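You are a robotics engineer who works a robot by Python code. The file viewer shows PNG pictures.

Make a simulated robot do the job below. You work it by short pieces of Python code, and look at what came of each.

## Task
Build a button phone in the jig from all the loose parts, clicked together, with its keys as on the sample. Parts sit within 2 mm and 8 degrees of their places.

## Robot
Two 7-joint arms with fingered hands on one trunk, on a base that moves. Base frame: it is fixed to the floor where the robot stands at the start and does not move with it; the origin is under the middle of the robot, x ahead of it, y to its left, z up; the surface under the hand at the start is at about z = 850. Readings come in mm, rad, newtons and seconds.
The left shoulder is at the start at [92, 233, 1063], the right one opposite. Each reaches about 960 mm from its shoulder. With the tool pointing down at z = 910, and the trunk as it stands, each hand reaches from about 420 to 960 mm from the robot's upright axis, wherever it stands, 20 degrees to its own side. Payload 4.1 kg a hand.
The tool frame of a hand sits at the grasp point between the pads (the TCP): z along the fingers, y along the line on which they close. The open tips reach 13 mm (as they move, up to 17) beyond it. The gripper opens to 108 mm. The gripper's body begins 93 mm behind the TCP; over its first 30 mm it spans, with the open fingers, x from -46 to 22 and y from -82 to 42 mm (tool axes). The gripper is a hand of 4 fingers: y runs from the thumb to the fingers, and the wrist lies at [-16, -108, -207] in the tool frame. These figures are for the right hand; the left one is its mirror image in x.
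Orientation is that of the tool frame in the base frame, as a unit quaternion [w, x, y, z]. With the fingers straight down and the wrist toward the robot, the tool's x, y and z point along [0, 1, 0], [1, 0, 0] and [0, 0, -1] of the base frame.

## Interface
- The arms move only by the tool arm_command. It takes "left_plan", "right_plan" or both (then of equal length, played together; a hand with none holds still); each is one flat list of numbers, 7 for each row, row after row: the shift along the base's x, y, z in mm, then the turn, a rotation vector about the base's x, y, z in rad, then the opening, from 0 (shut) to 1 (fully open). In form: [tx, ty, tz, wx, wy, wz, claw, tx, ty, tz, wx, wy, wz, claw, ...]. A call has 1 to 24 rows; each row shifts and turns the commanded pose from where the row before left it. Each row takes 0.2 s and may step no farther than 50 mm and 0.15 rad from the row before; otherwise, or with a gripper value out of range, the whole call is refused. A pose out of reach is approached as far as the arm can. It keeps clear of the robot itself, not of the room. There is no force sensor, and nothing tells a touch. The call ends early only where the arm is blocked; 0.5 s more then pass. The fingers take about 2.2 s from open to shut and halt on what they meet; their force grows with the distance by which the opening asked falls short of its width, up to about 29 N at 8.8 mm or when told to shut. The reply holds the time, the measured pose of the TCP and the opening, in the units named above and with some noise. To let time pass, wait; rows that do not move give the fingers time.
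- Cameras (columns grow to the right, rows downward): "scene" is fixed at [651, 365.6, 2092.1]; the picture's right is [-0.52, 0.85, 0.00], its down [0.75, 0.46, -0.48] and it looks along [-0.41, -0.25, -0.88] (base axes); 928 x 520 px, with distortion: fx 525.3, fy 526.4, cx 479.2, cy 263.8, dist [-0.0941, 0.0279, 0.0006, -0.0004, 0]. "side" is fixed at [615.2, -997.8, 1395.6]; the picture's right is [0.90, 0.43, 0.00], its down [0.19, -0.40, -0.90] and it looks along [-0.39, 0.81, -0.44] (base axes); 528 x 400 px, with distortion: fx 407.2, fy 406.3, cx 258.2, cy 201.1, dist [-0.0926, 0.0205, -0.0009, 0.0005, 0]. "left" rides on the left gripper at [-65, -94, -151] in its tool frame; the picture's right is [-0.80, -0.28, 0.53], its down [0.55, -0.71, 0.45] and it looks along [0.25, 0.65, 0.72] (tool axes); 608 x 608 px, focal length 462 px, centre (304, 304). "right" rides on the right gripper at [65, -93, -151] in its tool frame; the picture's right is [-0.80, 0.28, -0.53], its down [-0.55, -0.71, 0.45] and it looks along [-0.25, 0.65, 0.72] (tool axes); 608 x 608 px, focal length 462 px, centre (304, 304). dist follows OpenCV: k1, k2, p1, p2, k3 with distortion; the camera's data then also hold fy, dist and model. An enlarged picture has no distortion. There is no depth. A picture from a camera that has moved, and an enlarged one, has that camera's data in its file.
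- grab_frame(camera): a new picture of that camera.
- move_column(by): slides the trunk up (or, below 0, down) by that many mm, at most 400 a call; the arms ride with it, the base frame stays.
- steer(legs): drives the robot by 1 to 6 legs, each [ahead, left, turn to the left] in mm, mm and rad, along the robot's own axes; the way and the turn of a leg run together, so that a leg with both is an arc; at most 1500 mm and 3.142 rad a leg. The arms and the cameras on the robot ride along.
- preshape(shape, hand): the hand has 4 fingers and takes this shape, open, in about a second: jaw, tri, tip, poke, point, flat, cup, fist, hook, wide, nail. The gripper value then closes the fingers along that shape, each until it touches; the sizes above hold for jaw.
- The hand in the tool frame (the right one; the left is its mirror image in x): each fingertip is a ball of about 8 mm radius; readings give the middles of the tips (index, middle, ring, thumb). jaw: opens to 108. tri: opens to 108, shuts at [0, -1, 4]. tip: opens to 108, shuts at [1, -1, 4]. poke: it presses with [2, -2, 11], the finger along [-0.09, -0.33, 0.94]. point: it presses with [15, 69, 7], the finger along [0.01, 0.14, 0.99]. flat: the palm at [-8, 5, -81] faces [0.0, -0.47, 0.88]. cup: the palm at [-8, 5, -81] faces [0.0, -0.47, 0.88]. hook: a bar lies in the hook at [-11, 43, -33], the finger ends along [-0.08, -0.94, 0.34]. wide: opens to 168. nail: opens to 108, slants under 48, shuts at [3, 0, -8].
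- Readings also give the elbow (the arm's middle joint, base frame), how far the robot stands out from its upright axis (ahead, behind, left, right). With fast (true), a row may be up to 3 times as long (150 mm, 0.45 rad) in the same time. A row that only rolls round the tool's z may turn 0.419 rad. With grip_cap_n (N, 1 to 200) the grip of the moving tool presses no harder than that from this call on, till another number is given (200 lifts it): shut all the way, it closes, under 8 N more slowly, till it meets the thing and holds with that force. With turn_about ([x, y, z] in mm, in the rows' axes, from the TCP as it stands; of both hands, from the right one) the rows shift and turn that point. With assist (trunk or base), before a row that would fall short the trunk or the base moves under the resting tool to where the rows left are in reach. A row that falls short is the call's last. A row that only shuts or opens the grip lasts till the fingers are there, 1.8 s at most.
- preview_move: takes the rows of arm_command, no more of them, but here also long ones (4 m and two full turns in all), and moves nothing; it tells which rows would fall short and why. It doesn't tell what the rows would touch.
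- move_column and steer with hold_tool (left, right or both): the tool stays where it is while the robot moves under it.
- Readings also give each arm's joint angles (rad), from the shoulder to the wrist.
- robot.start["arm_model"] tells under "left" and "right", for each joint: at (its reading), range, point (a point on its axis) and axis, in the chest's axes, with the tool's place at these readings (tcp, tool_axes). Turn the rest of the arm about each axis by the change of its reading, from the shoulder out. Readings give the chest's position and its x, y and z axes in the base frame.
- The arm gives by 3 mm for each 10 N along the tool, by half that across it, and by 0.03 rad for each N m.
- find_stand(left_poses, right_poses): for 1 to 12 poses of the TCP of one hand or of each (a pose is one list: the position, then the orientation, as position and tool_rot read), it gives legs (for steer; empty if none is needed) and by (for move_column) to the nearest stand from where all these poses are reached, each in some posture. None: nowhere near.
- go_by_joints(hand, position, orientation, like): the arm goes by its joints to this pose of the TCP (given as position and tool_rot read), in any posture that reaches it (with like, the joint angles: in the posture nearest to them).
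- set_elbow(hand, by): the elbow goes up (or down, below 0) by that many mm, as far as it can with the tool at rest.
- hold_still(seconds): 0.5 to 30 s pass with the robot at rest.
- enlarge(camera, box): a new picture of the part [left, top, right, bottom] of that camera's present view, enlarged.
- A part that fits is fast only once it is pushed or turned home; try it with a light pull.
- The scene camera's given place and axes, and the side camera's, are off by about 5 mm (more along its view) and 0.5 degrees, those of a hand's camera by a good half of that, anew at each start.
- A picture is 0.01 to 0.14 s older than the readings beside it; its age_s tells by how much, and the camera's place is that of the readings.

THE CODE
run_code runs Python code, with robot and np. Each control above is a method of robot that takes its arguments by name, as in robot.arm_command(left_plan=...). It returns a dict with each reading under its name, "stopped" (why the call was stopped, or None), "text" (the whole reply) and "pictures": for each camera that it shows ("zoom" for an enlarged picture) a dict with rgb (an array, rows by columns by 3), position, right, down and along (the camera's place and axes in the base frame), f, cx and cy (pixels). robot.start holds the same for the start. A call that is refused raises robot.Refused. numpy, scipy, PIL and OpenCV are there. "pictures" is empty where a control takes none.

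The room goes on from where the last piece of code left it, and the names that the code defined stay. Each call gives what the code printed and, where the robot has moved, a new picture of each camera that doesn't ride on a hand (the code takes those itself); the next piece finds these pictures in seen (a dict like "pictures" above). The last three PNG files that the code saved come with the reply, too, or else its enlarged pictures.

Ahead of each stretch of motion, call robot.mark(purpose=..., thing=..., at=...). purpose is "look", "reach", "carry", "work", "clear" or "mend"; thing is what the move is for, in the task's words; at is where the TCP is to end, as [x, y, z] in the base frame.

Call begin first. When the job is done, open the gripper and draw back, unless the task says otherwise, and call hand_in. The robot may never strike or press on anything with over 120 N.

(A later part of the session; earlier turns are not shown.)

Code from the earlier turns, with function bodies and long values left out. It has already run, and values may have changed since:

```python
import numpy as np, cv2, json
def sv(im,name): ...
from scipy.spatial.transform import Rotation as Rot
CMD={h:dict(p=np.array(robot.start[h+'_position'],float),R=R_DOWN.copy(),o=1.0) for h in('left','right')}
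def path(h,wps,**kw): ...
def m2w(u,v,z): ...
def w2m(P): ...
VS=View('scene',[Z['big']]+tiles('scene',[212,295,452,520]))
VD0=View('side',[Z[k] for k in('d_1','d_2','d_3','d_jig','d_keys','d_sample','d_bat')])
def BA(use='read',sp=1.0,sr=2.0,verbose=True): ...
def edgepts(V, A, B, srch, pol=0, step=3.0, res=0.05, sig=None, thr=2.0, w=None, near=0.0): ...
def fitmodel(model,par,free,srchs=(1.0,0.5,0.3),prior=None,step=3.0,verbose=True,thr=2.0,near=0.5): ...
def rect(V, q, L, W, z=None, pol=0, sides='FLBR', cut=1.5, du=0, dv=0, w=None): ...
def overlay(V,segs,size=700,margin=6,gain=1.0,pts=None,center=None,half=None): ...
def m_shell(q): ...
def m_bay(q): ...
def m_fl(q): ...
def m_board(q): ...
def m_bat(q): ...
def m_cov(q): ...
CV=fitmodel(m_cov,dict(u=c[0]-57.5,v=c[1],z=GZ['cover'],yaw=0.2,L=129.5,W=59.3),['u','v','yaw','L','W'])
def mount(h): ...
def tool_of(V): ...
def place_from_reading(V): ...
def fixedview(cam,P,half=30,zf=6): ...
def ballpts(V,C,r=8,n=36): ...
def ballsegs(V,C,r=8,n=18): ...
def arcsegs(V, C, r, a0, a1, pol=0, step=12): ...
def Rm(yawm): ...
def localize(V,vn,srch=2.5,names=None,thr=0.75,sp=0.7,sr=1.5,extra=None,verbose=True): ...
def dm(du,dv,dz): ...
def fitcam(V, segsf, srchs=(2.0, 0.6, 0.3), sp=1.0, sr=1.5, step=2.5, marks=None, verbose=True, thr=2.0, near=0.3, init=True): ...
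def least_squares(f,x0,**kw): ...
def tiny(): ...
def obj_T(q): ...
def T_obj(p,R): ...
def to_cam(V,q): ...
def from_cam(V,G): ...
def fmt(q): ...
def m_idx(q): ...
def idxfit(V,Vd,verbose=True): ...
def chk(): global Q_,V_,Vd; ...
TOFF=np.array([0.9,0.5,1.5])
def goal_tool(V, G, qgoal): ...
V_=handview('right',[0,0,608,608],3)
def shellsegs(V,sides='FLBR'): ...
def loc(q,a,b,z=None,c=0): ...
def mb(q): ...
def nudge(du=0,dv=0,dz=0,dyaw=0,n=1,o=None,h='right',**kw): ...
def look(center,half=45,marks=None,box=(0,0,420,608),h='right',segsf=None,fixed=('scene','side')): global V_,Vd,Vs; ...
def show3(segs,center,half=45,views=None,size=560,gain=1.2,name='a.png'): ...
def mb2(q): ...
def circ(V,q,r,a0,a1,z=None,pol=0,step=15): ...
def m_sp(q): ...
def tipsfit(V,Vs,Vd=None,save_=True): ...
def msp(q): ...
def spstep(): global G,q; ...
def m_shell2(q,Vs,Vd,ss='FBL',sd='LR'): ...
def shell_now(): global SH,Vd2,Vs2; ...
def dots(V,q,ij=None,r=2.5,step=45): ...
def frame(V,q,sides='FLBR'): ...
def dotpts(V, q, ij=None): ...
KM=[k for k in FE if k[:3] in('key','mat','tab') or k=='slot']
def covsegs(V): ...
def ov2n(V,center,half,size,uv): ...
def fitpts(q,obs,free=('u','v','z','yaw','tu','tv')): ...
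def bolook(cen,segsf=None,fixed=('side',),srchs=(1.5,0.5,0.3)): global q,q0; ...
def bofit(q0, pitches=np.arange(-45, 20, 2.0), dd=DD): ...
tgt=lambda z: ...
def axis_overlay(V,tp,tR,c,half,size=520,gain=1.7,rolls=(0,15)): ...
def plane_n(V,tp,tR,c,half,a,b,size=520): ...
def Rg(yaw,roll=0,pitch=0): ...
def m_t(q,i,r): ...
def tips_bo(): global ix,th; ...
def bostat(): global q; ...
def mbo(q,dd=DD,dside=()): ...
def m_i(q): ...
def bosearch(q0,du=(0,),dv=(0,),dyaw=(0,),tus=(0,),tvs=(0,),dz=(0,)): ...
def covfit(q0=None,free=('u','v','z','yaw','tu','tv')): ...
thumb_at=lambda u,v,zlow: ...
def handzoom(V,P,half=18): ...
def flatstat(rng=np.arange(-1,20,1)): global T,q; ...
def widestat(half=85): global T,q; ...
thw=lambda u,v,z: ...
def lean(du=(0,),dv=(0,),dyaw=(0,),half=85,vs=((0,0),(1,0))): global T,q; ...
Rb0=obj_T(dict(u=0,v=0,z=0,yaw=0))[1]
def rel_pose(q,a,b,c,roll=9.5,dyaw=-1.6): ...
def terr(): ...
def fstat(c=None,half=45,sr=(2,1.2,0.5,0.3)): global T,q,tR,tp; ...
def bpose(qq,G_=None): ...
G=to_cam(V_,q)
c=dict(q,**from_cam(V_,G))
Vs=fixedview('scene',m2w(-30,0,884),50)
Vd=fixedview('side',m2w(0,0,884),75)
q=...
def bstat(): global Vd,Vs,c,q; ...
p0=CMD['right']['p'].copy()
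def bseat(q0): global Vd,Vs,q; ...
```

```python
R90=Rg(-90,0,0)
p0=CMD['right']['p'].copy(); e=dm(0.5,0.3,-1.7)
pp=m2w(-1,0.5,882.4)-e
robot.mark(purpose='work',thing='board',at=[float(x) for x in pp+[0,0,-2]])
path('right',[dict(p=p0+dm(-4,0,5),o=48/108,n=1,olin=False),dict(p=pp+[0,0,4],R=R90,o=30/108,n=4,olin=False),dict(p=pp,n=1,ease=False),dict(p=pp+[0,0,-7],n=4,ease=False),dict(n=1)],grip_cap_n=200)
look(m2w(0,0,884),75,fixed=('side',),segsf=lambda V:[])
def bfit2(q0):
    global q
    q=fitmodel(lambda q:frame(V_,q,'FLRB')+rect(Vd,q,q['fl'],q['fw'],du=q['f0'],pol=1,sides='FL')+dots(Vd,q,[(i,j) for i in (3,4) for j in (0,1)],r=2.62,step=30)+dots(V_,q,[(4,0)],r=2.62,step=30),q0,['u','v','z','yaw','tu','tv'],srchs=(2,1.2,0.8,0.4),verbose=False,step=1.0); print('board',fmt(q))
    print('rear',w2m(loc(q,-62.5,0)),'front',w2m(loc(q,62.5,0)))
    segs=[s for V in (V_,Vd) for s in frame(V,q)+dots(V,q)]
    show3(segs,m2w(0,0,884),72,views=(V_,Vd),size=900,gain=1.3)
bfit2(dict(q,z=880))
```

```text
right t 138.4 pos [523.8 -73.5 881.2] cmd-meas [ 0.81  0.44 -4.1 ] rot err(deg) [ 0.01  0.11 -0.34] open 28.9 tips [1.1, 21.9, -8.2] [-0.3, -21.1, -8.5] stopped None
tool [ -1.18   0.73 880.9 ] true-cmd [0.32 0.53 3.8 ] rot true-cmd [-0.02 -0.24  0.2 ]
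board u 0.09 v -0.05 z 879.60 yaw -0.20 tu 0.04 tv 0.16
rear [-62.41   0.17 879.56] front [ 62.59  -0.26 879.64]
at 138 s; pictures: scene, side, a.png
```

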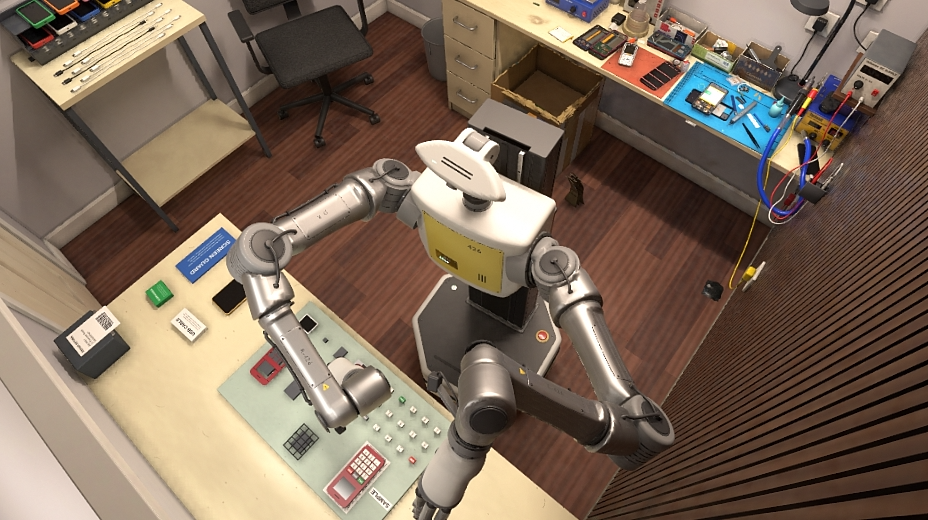

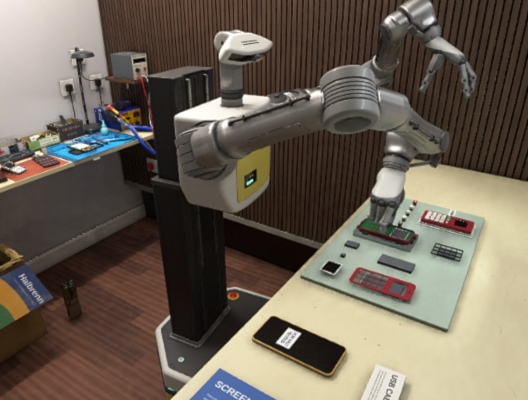

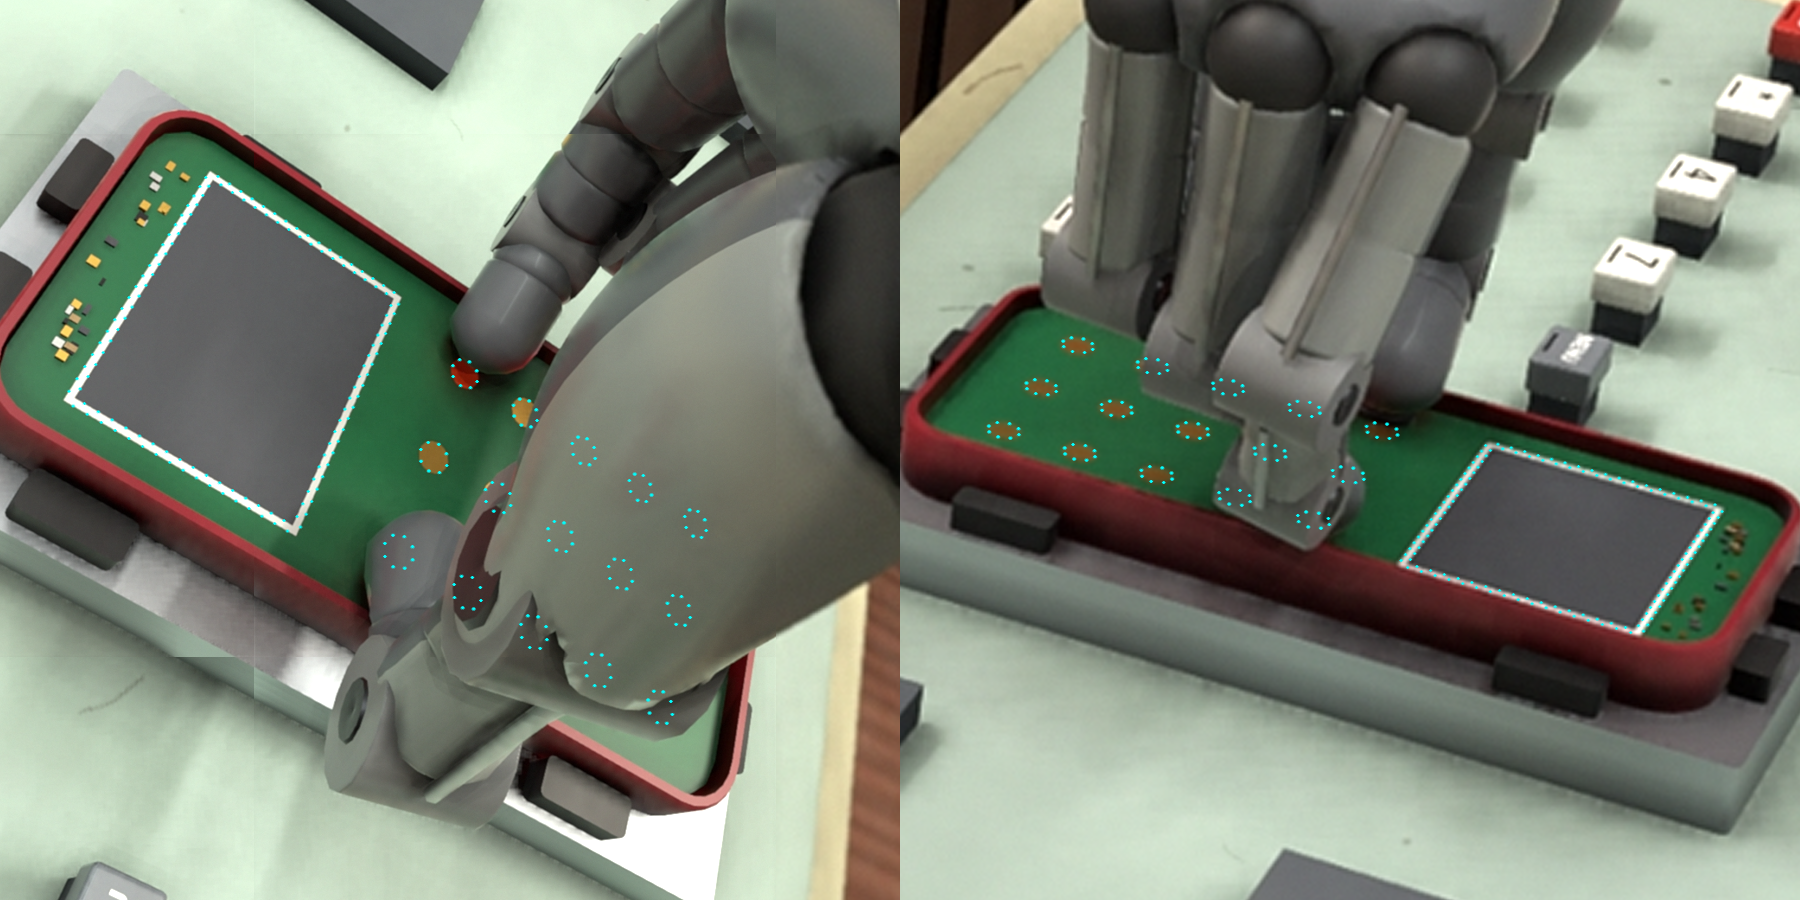

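```python
qBoard=dict(q)
DI=dict(u=-54.7,v=-204.9,z=868.8,yaw=0,tu=0,tv=0)
Rd=Rg(-90-1.0,7)
pd=m2w(-54.2,-204.2,868.5)-dm(0.3,0,-1.3)
p0=CMD['right']['p'].copy()
robot.mark(purpose='reach',thing='display',at=[float(x) for x in pd])
path('right',[dict(p=p0+dm(0,-3,20),n=2),dict(p=pd+dm(0,8,22),R=Rd,o=43/108,n=7),dict(p=pd+[0,0,8],n=2)],grip_cap_n=5)
look(m2w(-54.7,-204.9,869),40,segsf=lambda V:covsegs(V))
Vs2=fixedview('scene',m2w(0,0,880),75); Vd2=fixedview('side',m2w(0,0,880),75)
qBoard=fitmodel(lambda q:rect(Vd2,q,q['fl'],q['fw'],du=q['f0'],pol=1,sides='FLB')+dots(Vd2,q,[(i,j) for i in range(5) for j in (0,1)],r=2.62,step=30)+frame(Vs2,q)+dots(Vs2,q,r=2.62,step=30),qBoard,['u','v','z','yaw','tu','tv'],srchs=(2,1.2,0.8,0.4),verbose=False,step=1.0); print('board',fmt(qBoard))
segs=[s for V in (V_,Vd,Vs) for s in rect(V,DI,36,44)]
show3(segs,m2w(-54.7,-204.9,871),36,size=660,gain=1.3)
```

```text
right t 141.1 pos [ 442.8 -267.5  875.4] cmd-meas [-0.37 -0.07  2.4 ] rot err(deg) [-0.21  0.15 -0.19] open 42.2 tips [1.7, 27.9, -7.7] [-0.3, -30.3, -9.2] stopped None
tool [ -54.16 -202.24  874.15] true-cmd [ 0.34  1.96 -3.65] rot true-cmd [ 0.21 -0.18  0.13]
board u -0.02 v -0.00 z 879.83 yaw -0.08 tu -0.21 tv 0.04
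at 141 s; pictures: scene, side, a.png
```

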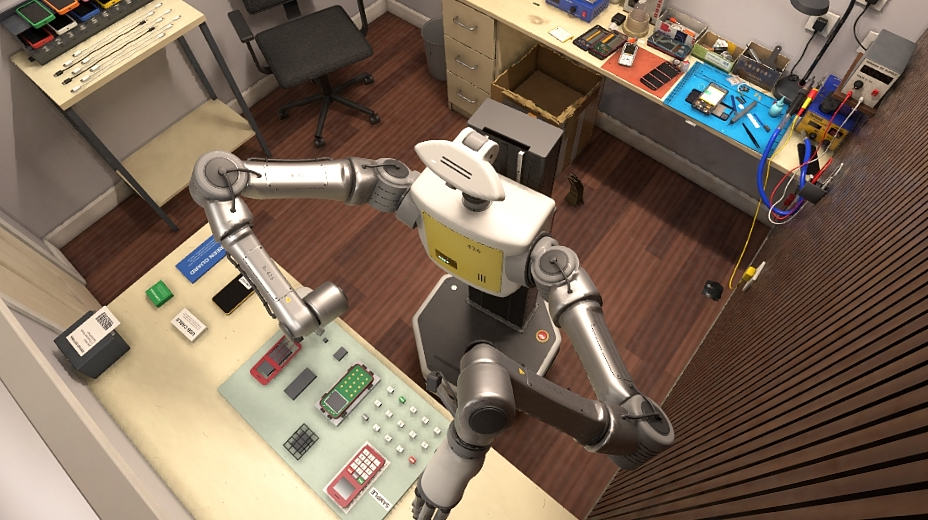

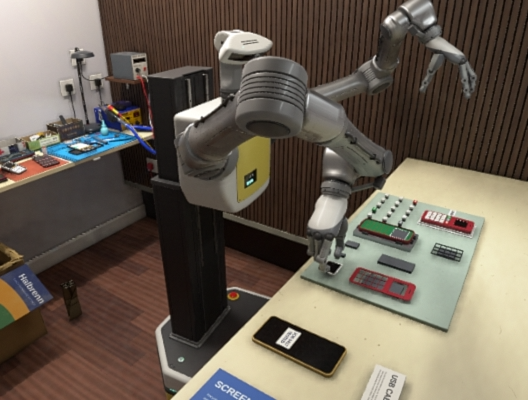

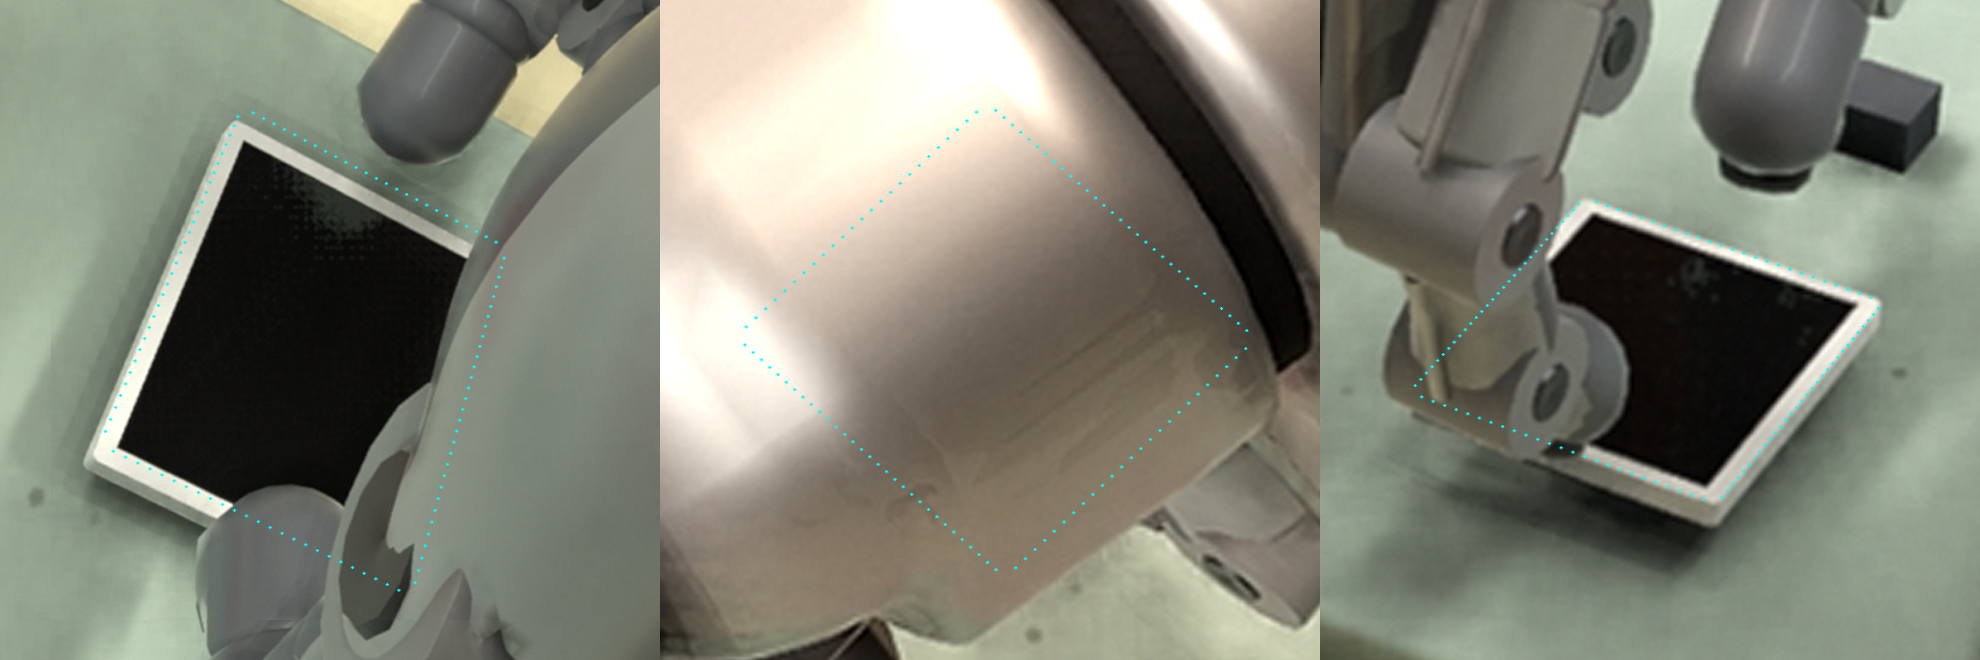

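```python
def scr(V,q,sides='FLBR',cut=3): return rect(V,q,q['sl'],q['sw'],pol=-1,sides=sides,cut=cut)
DI.update(sl=32,sw=40)
DI=fitmodel(lambda q:scr(VS,q)+scr(VD0,q)+scr(Vd,q,'FL'),DI,['u','v','z','yaw','sl','sw'],srchs=(1.5,0.8,0.4),step=1.5); print(fmt(DI),DI['sl'],DI['sw'])
fitcam(V_,lambda V:covsegs(V),marks=KM,srchs=(3,1,0.5),verbose=True)
tp,tR=tool_of(V_); print(w2m(tp))
sv(np.hstack([overlay(V,scr(V,DI),600,center=loc(DI,0,0),half=34) for V in (VS,VD0)]+[cv2.resize(V_.pics[0]['rgb'],(600,600))]),'a.png')
```

```text
{'u': -54.79, 'v': -204.86, 'z': 868.84, 'yaw': 0.01, 'sl': 31.62, 'sw': 39.49} | edges - - - - 22:0.04/0.02 11:-0.04/0.02 22:0.00/0.02 14:0.00/0.02 13:-0.12/0.01 10:0.03/0.01
u -54.79 v -204.86 z 868.84 yaw 0.01 tu 0.00 tv 0.00 31.62297860276302 39.49436270272872
true-read [ 0.25  1.81 -1.25  0.01 -0.64 -0.93] tool(m) [ -54.16 -202.24  874.15] | edges - 15:-0.01 | marks 
[ -54.16 -202.24  874.15]
at 141 s; pictures: a.png
```

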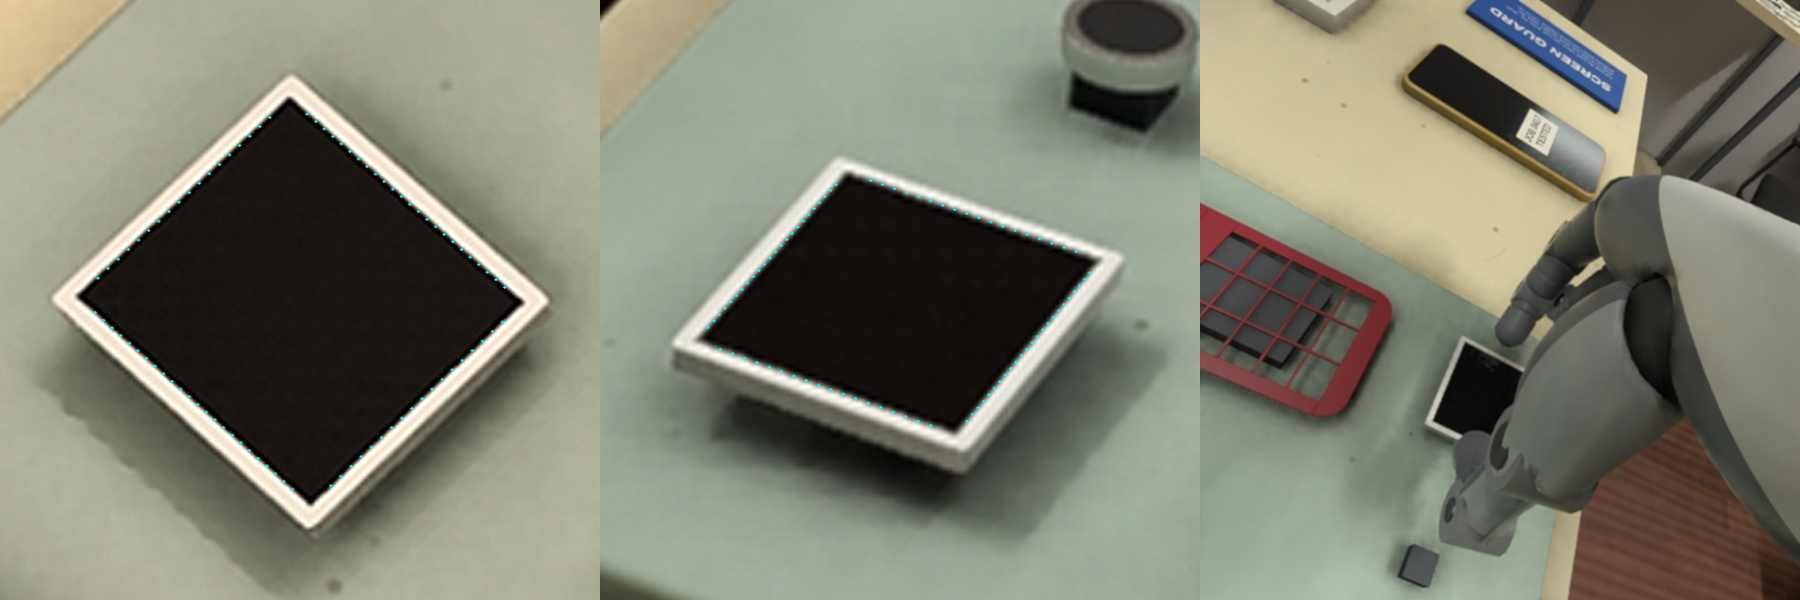

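```python
Vs3=fixedview('scene',m2w(57,-194,867),75); Vd3=fixedview('side',m2w(57,-194,867),75)
WR=(1,-.5,-.5)
print('old',fmt(CV),CV['L'],CV['W'])
def cov_fixed(q,A,B,sa='FLBR',sb='L'): return rect(A,q,q['L'],q['W'],sides=sa,cut=11,pol=1,w=WR)+rect(B,q,q['L'],q['W'],sides=sb,cut=11,pol=1,w=WR)
c0=fitmodel(lambda q:cov_fixed(q,VS,VD0,'FLR'),CV,['u','v','yaw'],srchs=(2,1,0.4))
c1=fitmodel(lambda q:cov_fixed(q,Vs3,Vd3,'FLR'),CV,['u','v','yaw'],srchs=(2,1,0.4))
CV=dict(CV,**{k:CV[k]+c1[k]-c0[k] for k in('u','v','yaw')}); print(fmt(CV))
handzoom(V_,loc(DI,5,0),26)
DIh=dict(DI,sl=31.85,sw=39.8)
def dsegs(V): return scr(V,DIh,'F')+[(V,loc(DIh,14,19.9),loc(DIh,5,19.9),-1),(V,loc(DIh,-5,-19.9),loc(DIh,14,-19.9),-1)]
segs=fitcam(V_,lambda V:dsegs(V)+rect(V,CV,CV['L'],CV['W'],sides='RB',cut=11,pol=1,w=WR),srchs=(3,1,0.5),verbose=True)
tp,tR=tool_of(V_); print(w2m(tp),w2m(tp)-w2m(V_.cmd['p']))
T=(V_.tips+TOFF)@tR.T+tp
show3(segs+ballsegs(Vd,T[3],8.4)+ballsegs(V_,T[0],7.3)+ballsegs(V_,T[3],8.4)+scr(Vd,DI),m2w(-40,-204.9,871),50,views=(V_,Vd),size=800,gain=1.3)
```

```text
old u 57.76 v -194.54 z 866.97 yaw 0.42 129.98403317803354 59.86575016917452
{'u': 57.72, 'v': -194.53, 'yaw': 0.44} | edges 12:0.00/0.01 35:-0.09/0.02 35:-0.07/0.03 35:0.01/0.03
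{'u': 58.09, 'v': -196.16, 'yaw': 2.14} | edges 12:0.00/0.01 35:-0.13/0.05 35:-0.10/0.05 35:0.01/0.01
u 58.12 v -196.17 z 866.97 yaw 2.11
true-read [-0.2   0.73 -0.17  0.14  0.24  0.09] tool(m) [ -54.45 -203.38  875.23] | edges 13:-0.00 3:-0.00 7:0.00 30:-0.00 15:-0.01 | marks 
[ -54.45 -203.38  875.23] [ 0.05  0.82 -2.57]
at 141 s; pictures: a.png
```

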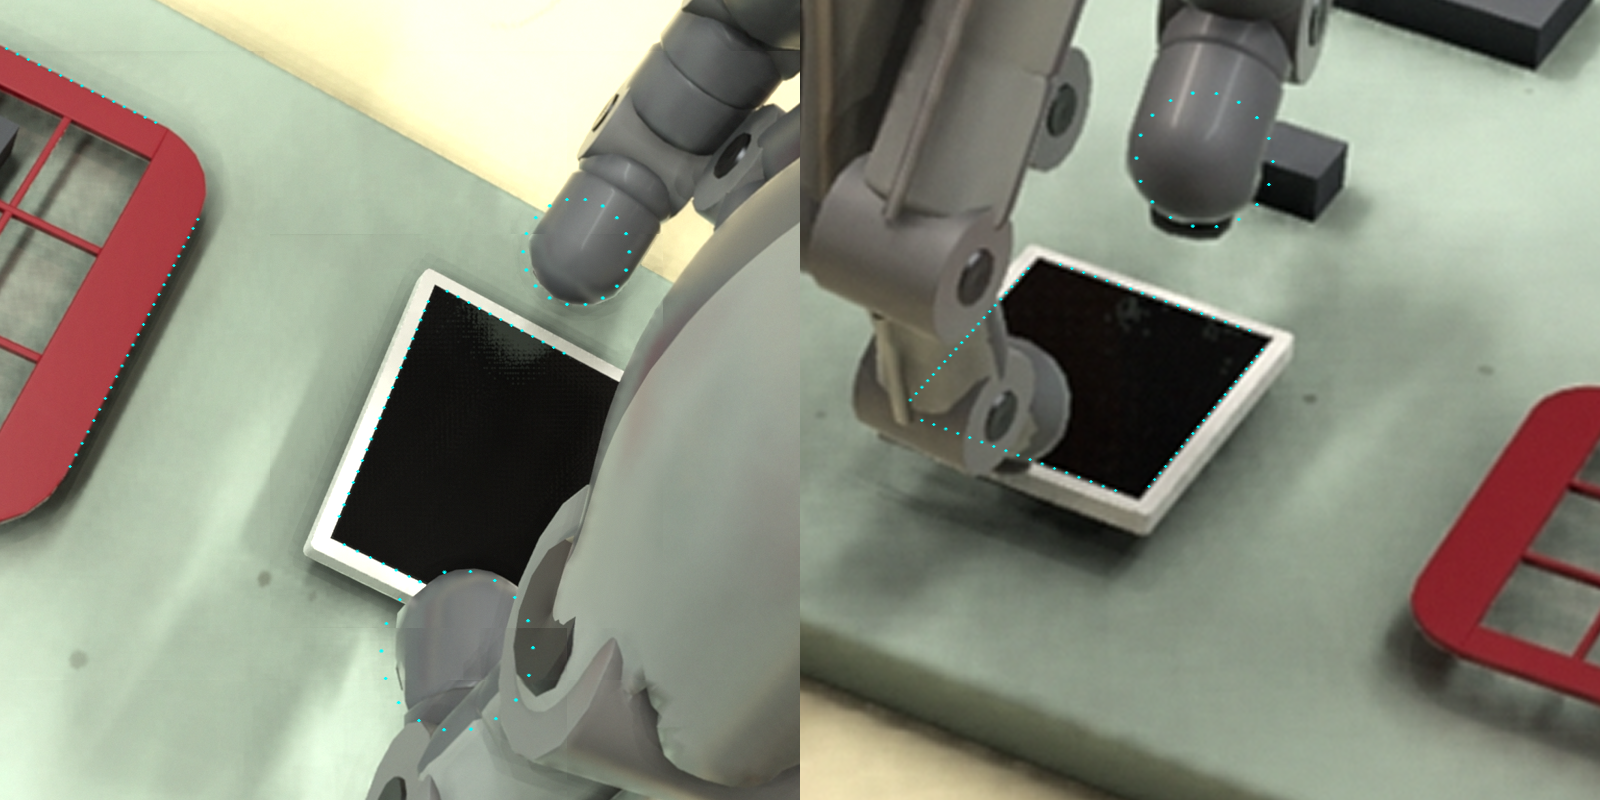

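```python
KM=[k for k in KM if k!='slot']
def dlook(): 
    global tp,tR
    look(m2w(-54.7,-204.9,869),40,fixed=('side',),segsf=lambda V:dsegs(V)+rect(V,CV,CV['L'],CV['W'],sides='RB',cut=11,pol=1,w=WR)); tp,tR=tool_of(V_)
nudge(0,-0.75,-6.7,n=2)
dlook()
```

```text
right t 141.8 pos [ 442.6 -269.6  870.2] cmd-meas [-0.28  1.28  0.9 ] rot err(deg) [ 0.02  0.13 -0.17] open 42.2 tips [1.7, 27.9, -7.7] [-0.3, -30.3, -9.2] stopped None
tool [ -54.32 -205.09  869.19] true-cmd [ 0.18 -0.14 -1.91] rot true-cmd [-0.06 -0.07  0.21]
at 142 s; pictures: scene, side, 1412_zoom.png, 1413_zoom.png, 1414_zoom.png
```

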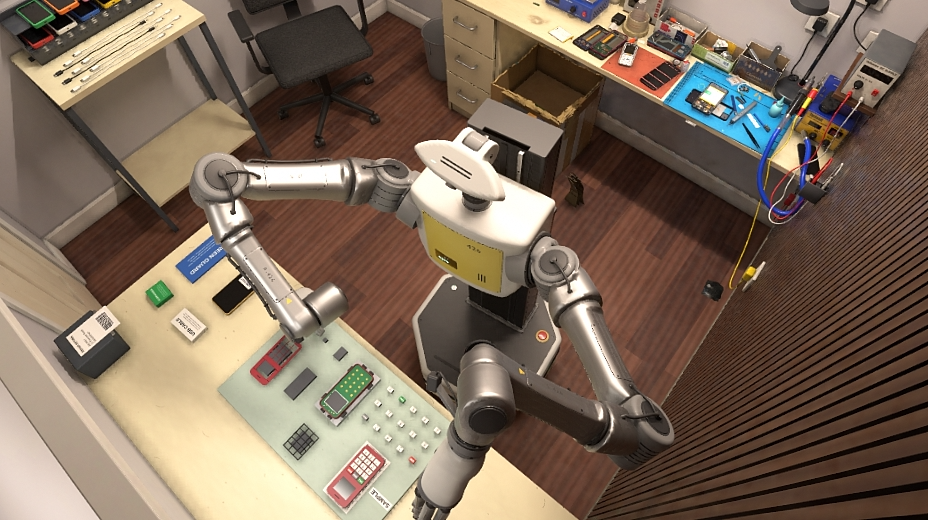

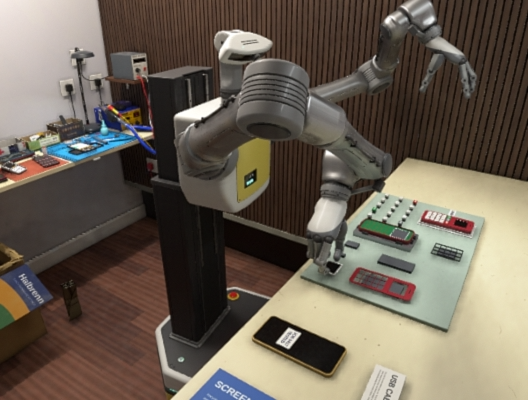

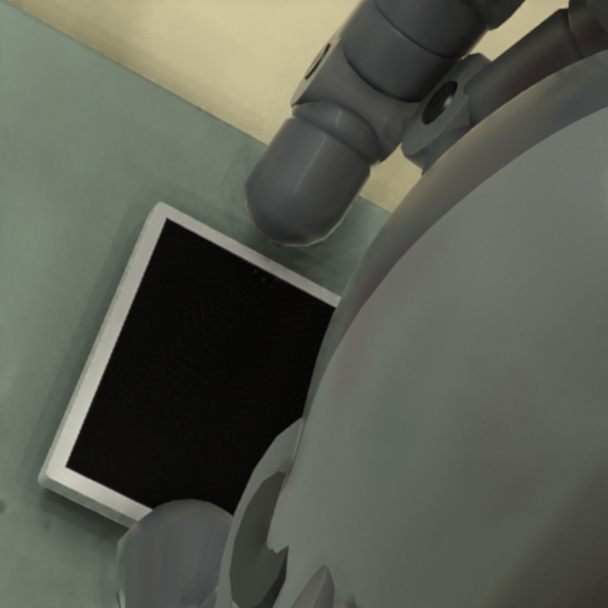

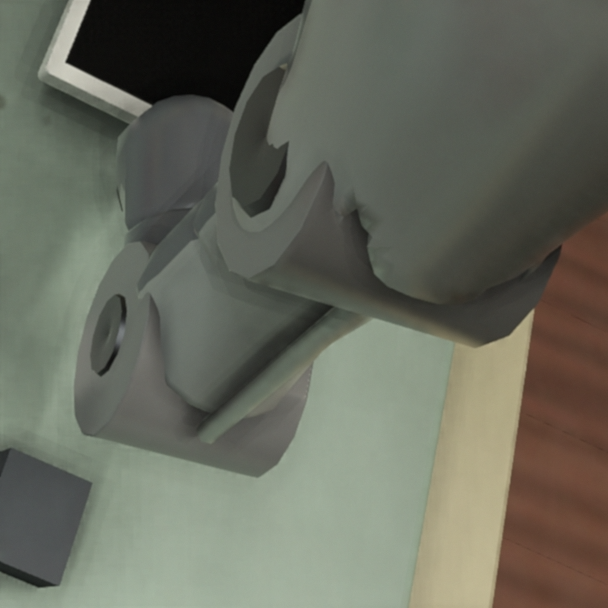

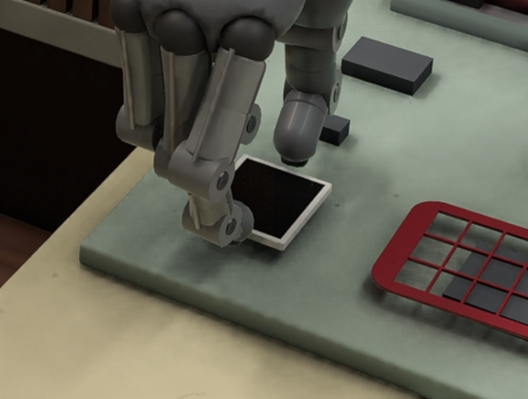

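```python
p0=CMD['right']['p'].copy()
path('right',[dict(p=p0+dm(0,0.7,-0.9),n=1),dict(o=31/108,n=1,olin=False),dict(n=1)],grip_cap_n=5)
robot.mark(purpose='carry',thing='display',at=[float(x) for x in m2w(34,0,882)])
path('right',[dict(p=p0+dm(0,0.7,6),n=2)])
look(m2w(-54.7,-204.9,874),40,fixed=('side',),segsf=lambda V:rect(V,CV,CV['L'],CV['W'],sides='RB',cut=11,pol=1,w=WR))
def dmodel(q): return scr(V_,q,'F')+[(V_,loc(q,14,19.9),loc(q,6,19.9),-1),(V_,loc(q,5,-19.9),loc(q,14,-19.9),-1)]+scr(Vd,dict(q,sl=31.65,sw=39.4),'FL')+[(Vd,loc(q,5,-19.7),loc(q,14,-19.7),-1),(Vd,loc(q,-15.8,17),loc(q,-15.8,5),-1)]
def dfit(c,show=True):
    global q
    q=fitmodel(dmodel,c,['u','v','z','yaw','tu','tv'],srchs=(2,1.2,0.6,0.3),step=1.0); print('display',fmt(q))
    tp,tR=tool_of(V_); p,R=obj_T(q); print('open',V_.open,'tool in part',R.T@(tp-p),'hand rel (yaw, roll, pitch)',Rot.from_matrix((R@Rb0.T@Rg(-90)).T@tR).as_euler('yxz',degrees=True)[[2,0,1]]*[-1,1,1])
    show3(scr(V_,q)+scr(Vd,q),loc(q,0,0),36,views=(V_,Vd),size=700,gain=1.3)
dfit(dict(DIh,z=875.3))
```

```text
right t 143.2 pos [ 442.1 -269.1  869.9] cmd-meas [0.32 1.48 0.3 ] rot err(deg) [ 0.02  0.13 -0.17] open 35.0 tips [1.5, 24.9, -7.7] [-1.2, -27.1, -8.4] stopped None
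right t 143.9 pos [ 443.5 -268.3  875.8] cmd-meas [-1.08  0.68  1.3 ] rot err(deg) [ 0.02  0.13 -0.17] open 34.6 tips [1.5, 24.9, -7.7] [-1.2, -27.1, -8.4] stopped None
tool [ -53.71 -204.22  875.3 ] true-cmd [ 0.79  0.03 -1.8 ] rot true-cmd [-0.02 -0.11  0.22]
{'u': -53.73, 'v': -204.55, 'z': 874.83, 'yaw': 0.72, 'tu': -1.71, 'tv': 0.41} | edges 33:0.01/0.00 8:0.00/0.01 9:0.00/0.01 21:-0.01/0.02 1:-0.37/0.00 1:0.13/0.00 4:-0.01/0.01
display u -53.73 v -204.55 z 874.83 yaw 0.72 tu -1.71 tv 0.41
open 34.6 tool in part [0.02 0.33 0.47] hand rel (yaw, roll, pitch) [-1.5   8.83 -0.37]
at 144 s; pictures: scene, side, a.png
```

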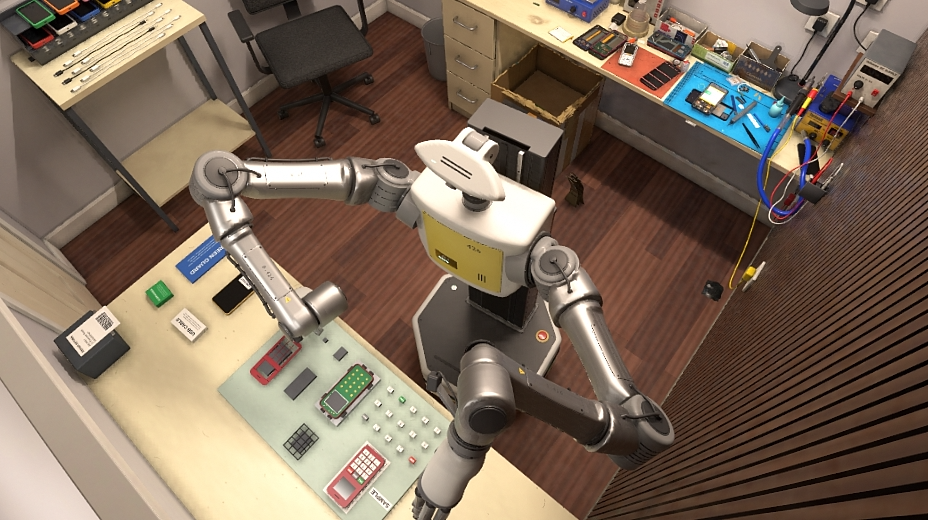

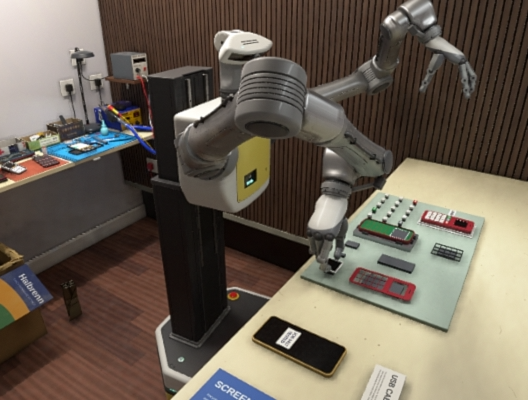

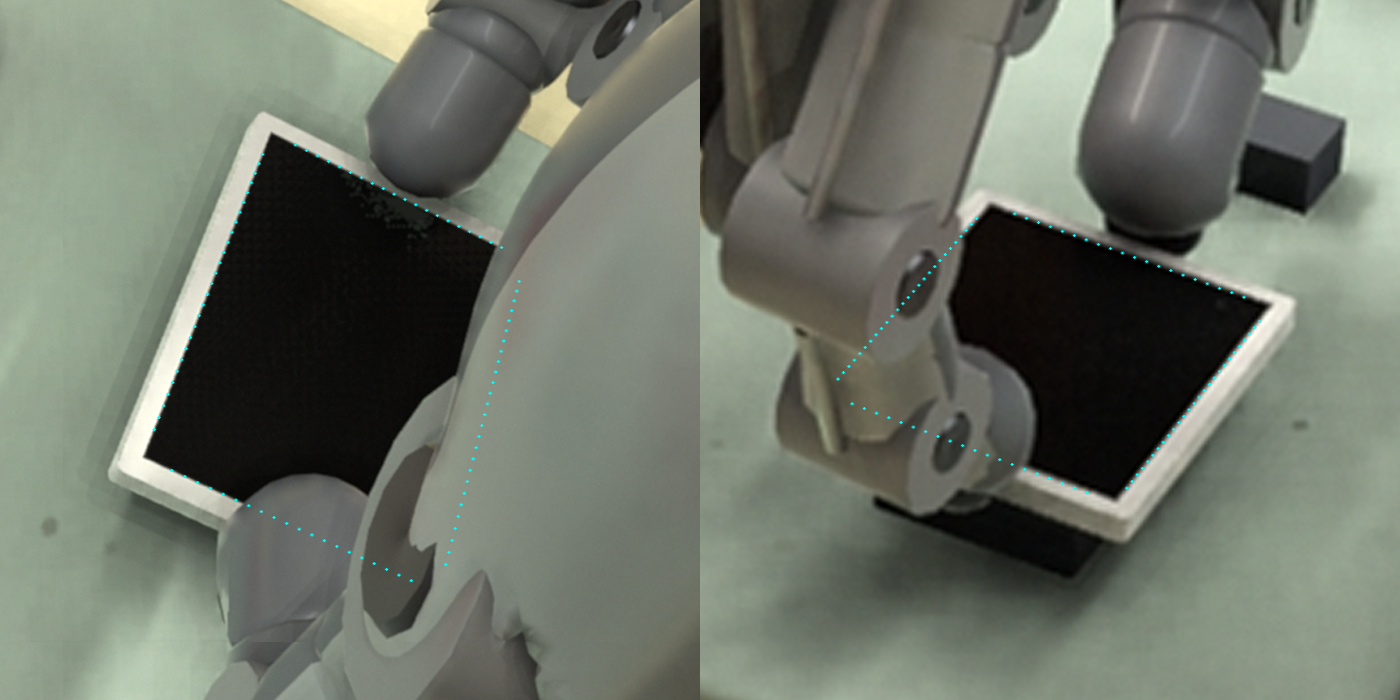

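```python
G=to_cam(V_,q)
qD=dict(q,u=34.15,v=0,z=888.5,yaw=0,tu=0,tv=0)
w1=bpose(dict(q,u=-46,v=-185,z=897,tu=0)); w2=bpose(dict(qD,u=30,v=-10,z=897)); w3=bpose(qD)
path('right',[dict(w1,n=2,ease=False),dict(w2,n=8),dict(w3,n=2)])
def shellsegs(V): return []
look(m2w(34,0,884),45,fixed=('side',),segsf=lambda V:[])
c=dict(q,**from_cam(V_,G)); print('rigid',fmt(c))
dfit(c)
```

```text
right t 146.9 pos [558.1 -78.9 889.8] cmd-meas [1.02 0.86 0.97] rot err(deg) [ 0.01 -0.16 -0.04] open 34.6 tips [1.5, 24.9, -7.7] [-1.2, -27.1, -8.4] stopped None
tool [ 33.43   0.96 889.4 ] true-cmd [ 0.06  0.66 -1.36] rot true-cmd [0.11 0.05 0.07]
rigid u 33.42 v 0.64 z 888.93 yaw -0.14 tu -0.17 tv 0.12
{'u': 33.39, 'v': 0.09, 'z': 888.31, 'yaw': 0.0, 'tu': -3.5, 'tv': -0.26} | edges 33:0.00/0.02 8:-0.01/0.04 9:-0.01/0.06 31:-0.03/0.03 1:-0.01/0.00 1:0.23/0.00 -
display u 33.39 v 0.09 z 888.31 yaw 0.00 tu -3.50 tv -0.26
open 34.6 tool in part [-0.02  0.87  1.1 ] hand rel (yaw, roll, pitch) [-1.65 12.14  0.11]
at 147 s; pictures: scene, side, a.png
```

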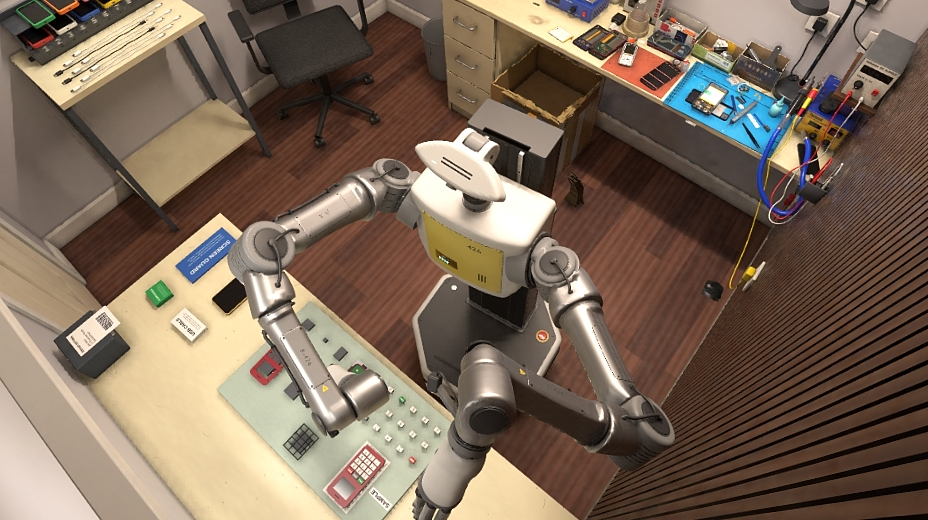

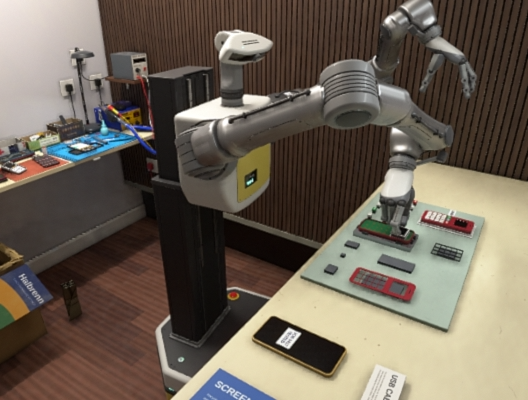

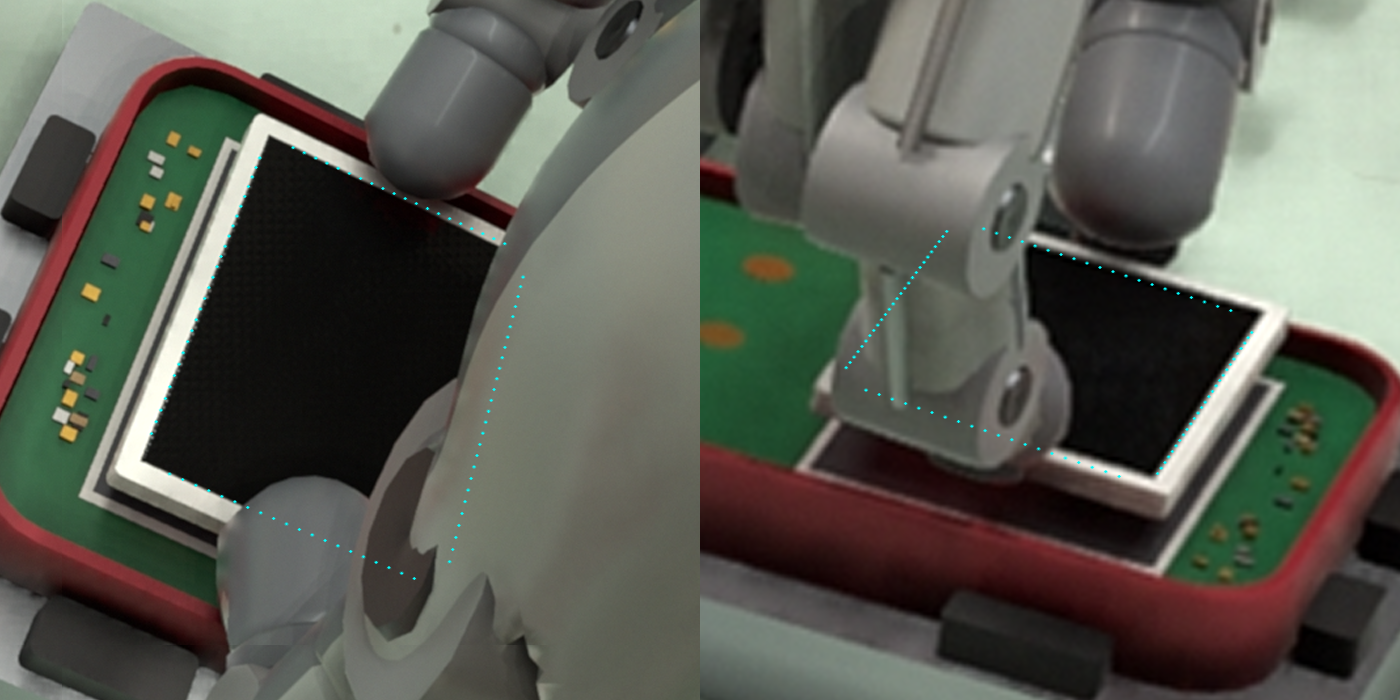

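```python
G=to_cam(V_,q)
w=bpose(dict(q,u=34.15,v=0,z=883.7,yaw=0,tu=-0.5,tv=0))
path('right',[dict(w,n=2),dict(n=1)])
look(m2w(34,0,884),45,fixed=('side',),segsf=lambda V:[])
c=dict(q,**from_cam(V_,G)); print('rigid',fmt(c))
dfit(c)
```

```text
right t 147.5 pos [560.1 -78.9 884.7] cmd-meas [-0.29  0.66  1.46] rot err(deg) [-0.09  0.05 -0.19] open 34.5 tips [1.5, 24.9, -7.7] [-1.2, -27.1, -8.4] stopped None
tool [ 33.92   1.13 885.1 ] true-cmd [-0.16  0.93 -1.06] rot true-cmd [ 0.05 -0.1   0.17]
rigid u 33.93 v 0.26 z 884.00 yaw 0.09 tu -0.35 tv -0.04
{'u': 33.98, 'v': 0.26, 'z': 884.17, 'yaw': -0.01, 'tu': -2.71, 'tv': 0.06} | edges 33:0.01/0.01 8:-0.00/0.05 9:-0.01/0.08 31:-0.02/0.02 2:-0.01/0.03 1:0.05/0.00 -
display u 33.98 v 0.26 z 884.17 yaw -0.01 tu -2.71 tv 0.06
open 34.5 tool in part [-0.1   0.88  0.93] hand rel (yaw, roll, pitch) [-1.55 14.5   0.07]
at 148 s; pictures: scene, side, a.png
```

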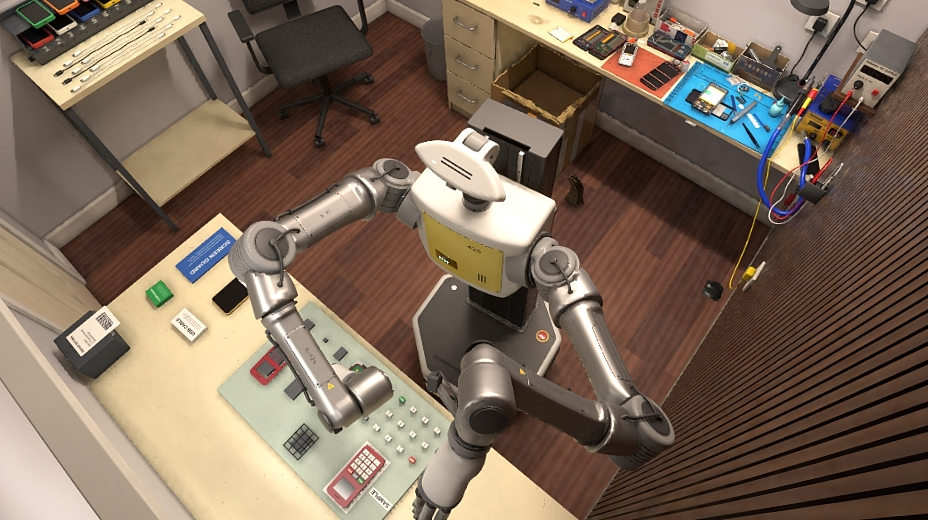

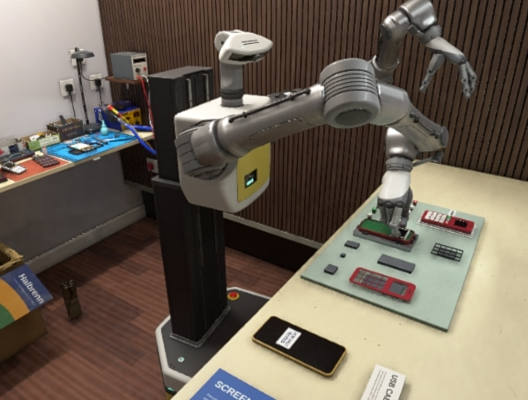

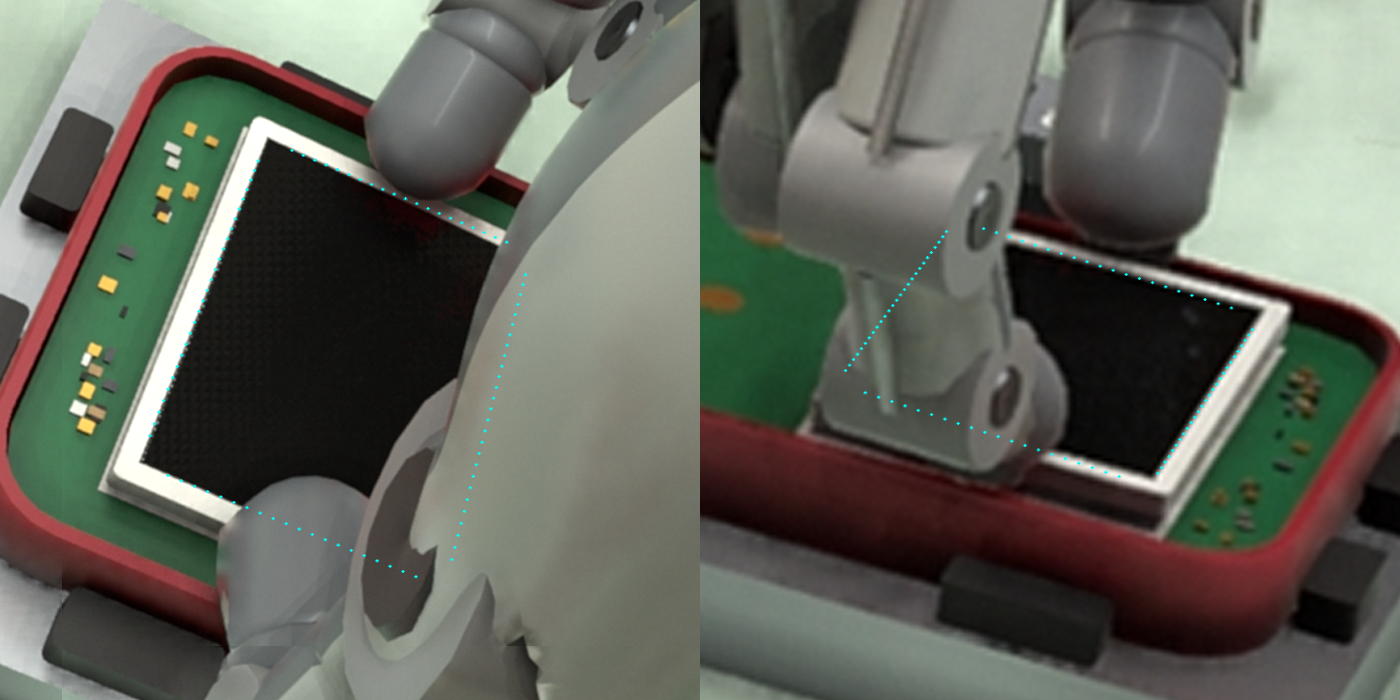

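```python
p0=CMD['right']['p'].copy(); e=terr()
robot.mark(purpose='clear',thing='display',at=[float(x) for x in p0+[0,0,4]])
path('right',[dict(o=39.5/108,n=1,olin=False),dict(p=p0+[0,0,4.5],R=Rg(-91,8),n=2)])
look(m2w(34,0,884),45,fixed=('side',),segsf=lambda V:[])
dfit(dict(q,tu=0,z=884))
```

```text
right t 149.1 pos [558.9 -78.2 888.3] cmd-meas [ 0.91 -0.04  2.36] rot err(deg) [ 0.06  0.05 -0.27] open 39.7 tips [1.4, 27.7, -8.2] [-0.9, -28.1, -9.0] stopped None
tool [ 34.32   0.97 888.61] true-cmd [ 0.24  0.77 -2.06] rot true-cmd [ 0.   -0.08  0.21]
{'u': 34.02, 'v': 0.39, 'z': 883.96, 'yaw': 0.04, 'tu': -0.96, 'tv': -0.08} | edges 33:0.04/0.01 7:0.01/0.01 8:-0.02/0.02 27:-0.07/0.01 10:-0.02/0.07 3:0.04/0.01 -
display u 34.02 v 0.39 z 883.96 yaw 0.04 tu -0.96 tv -0.08
open 39.7 tool in part [0.23 0.58 4.65] hand rel (yaw, roll, pitch) [-0.83  9.03  0.1 ]
at 149 s; pictures: scene, side, a.png
```

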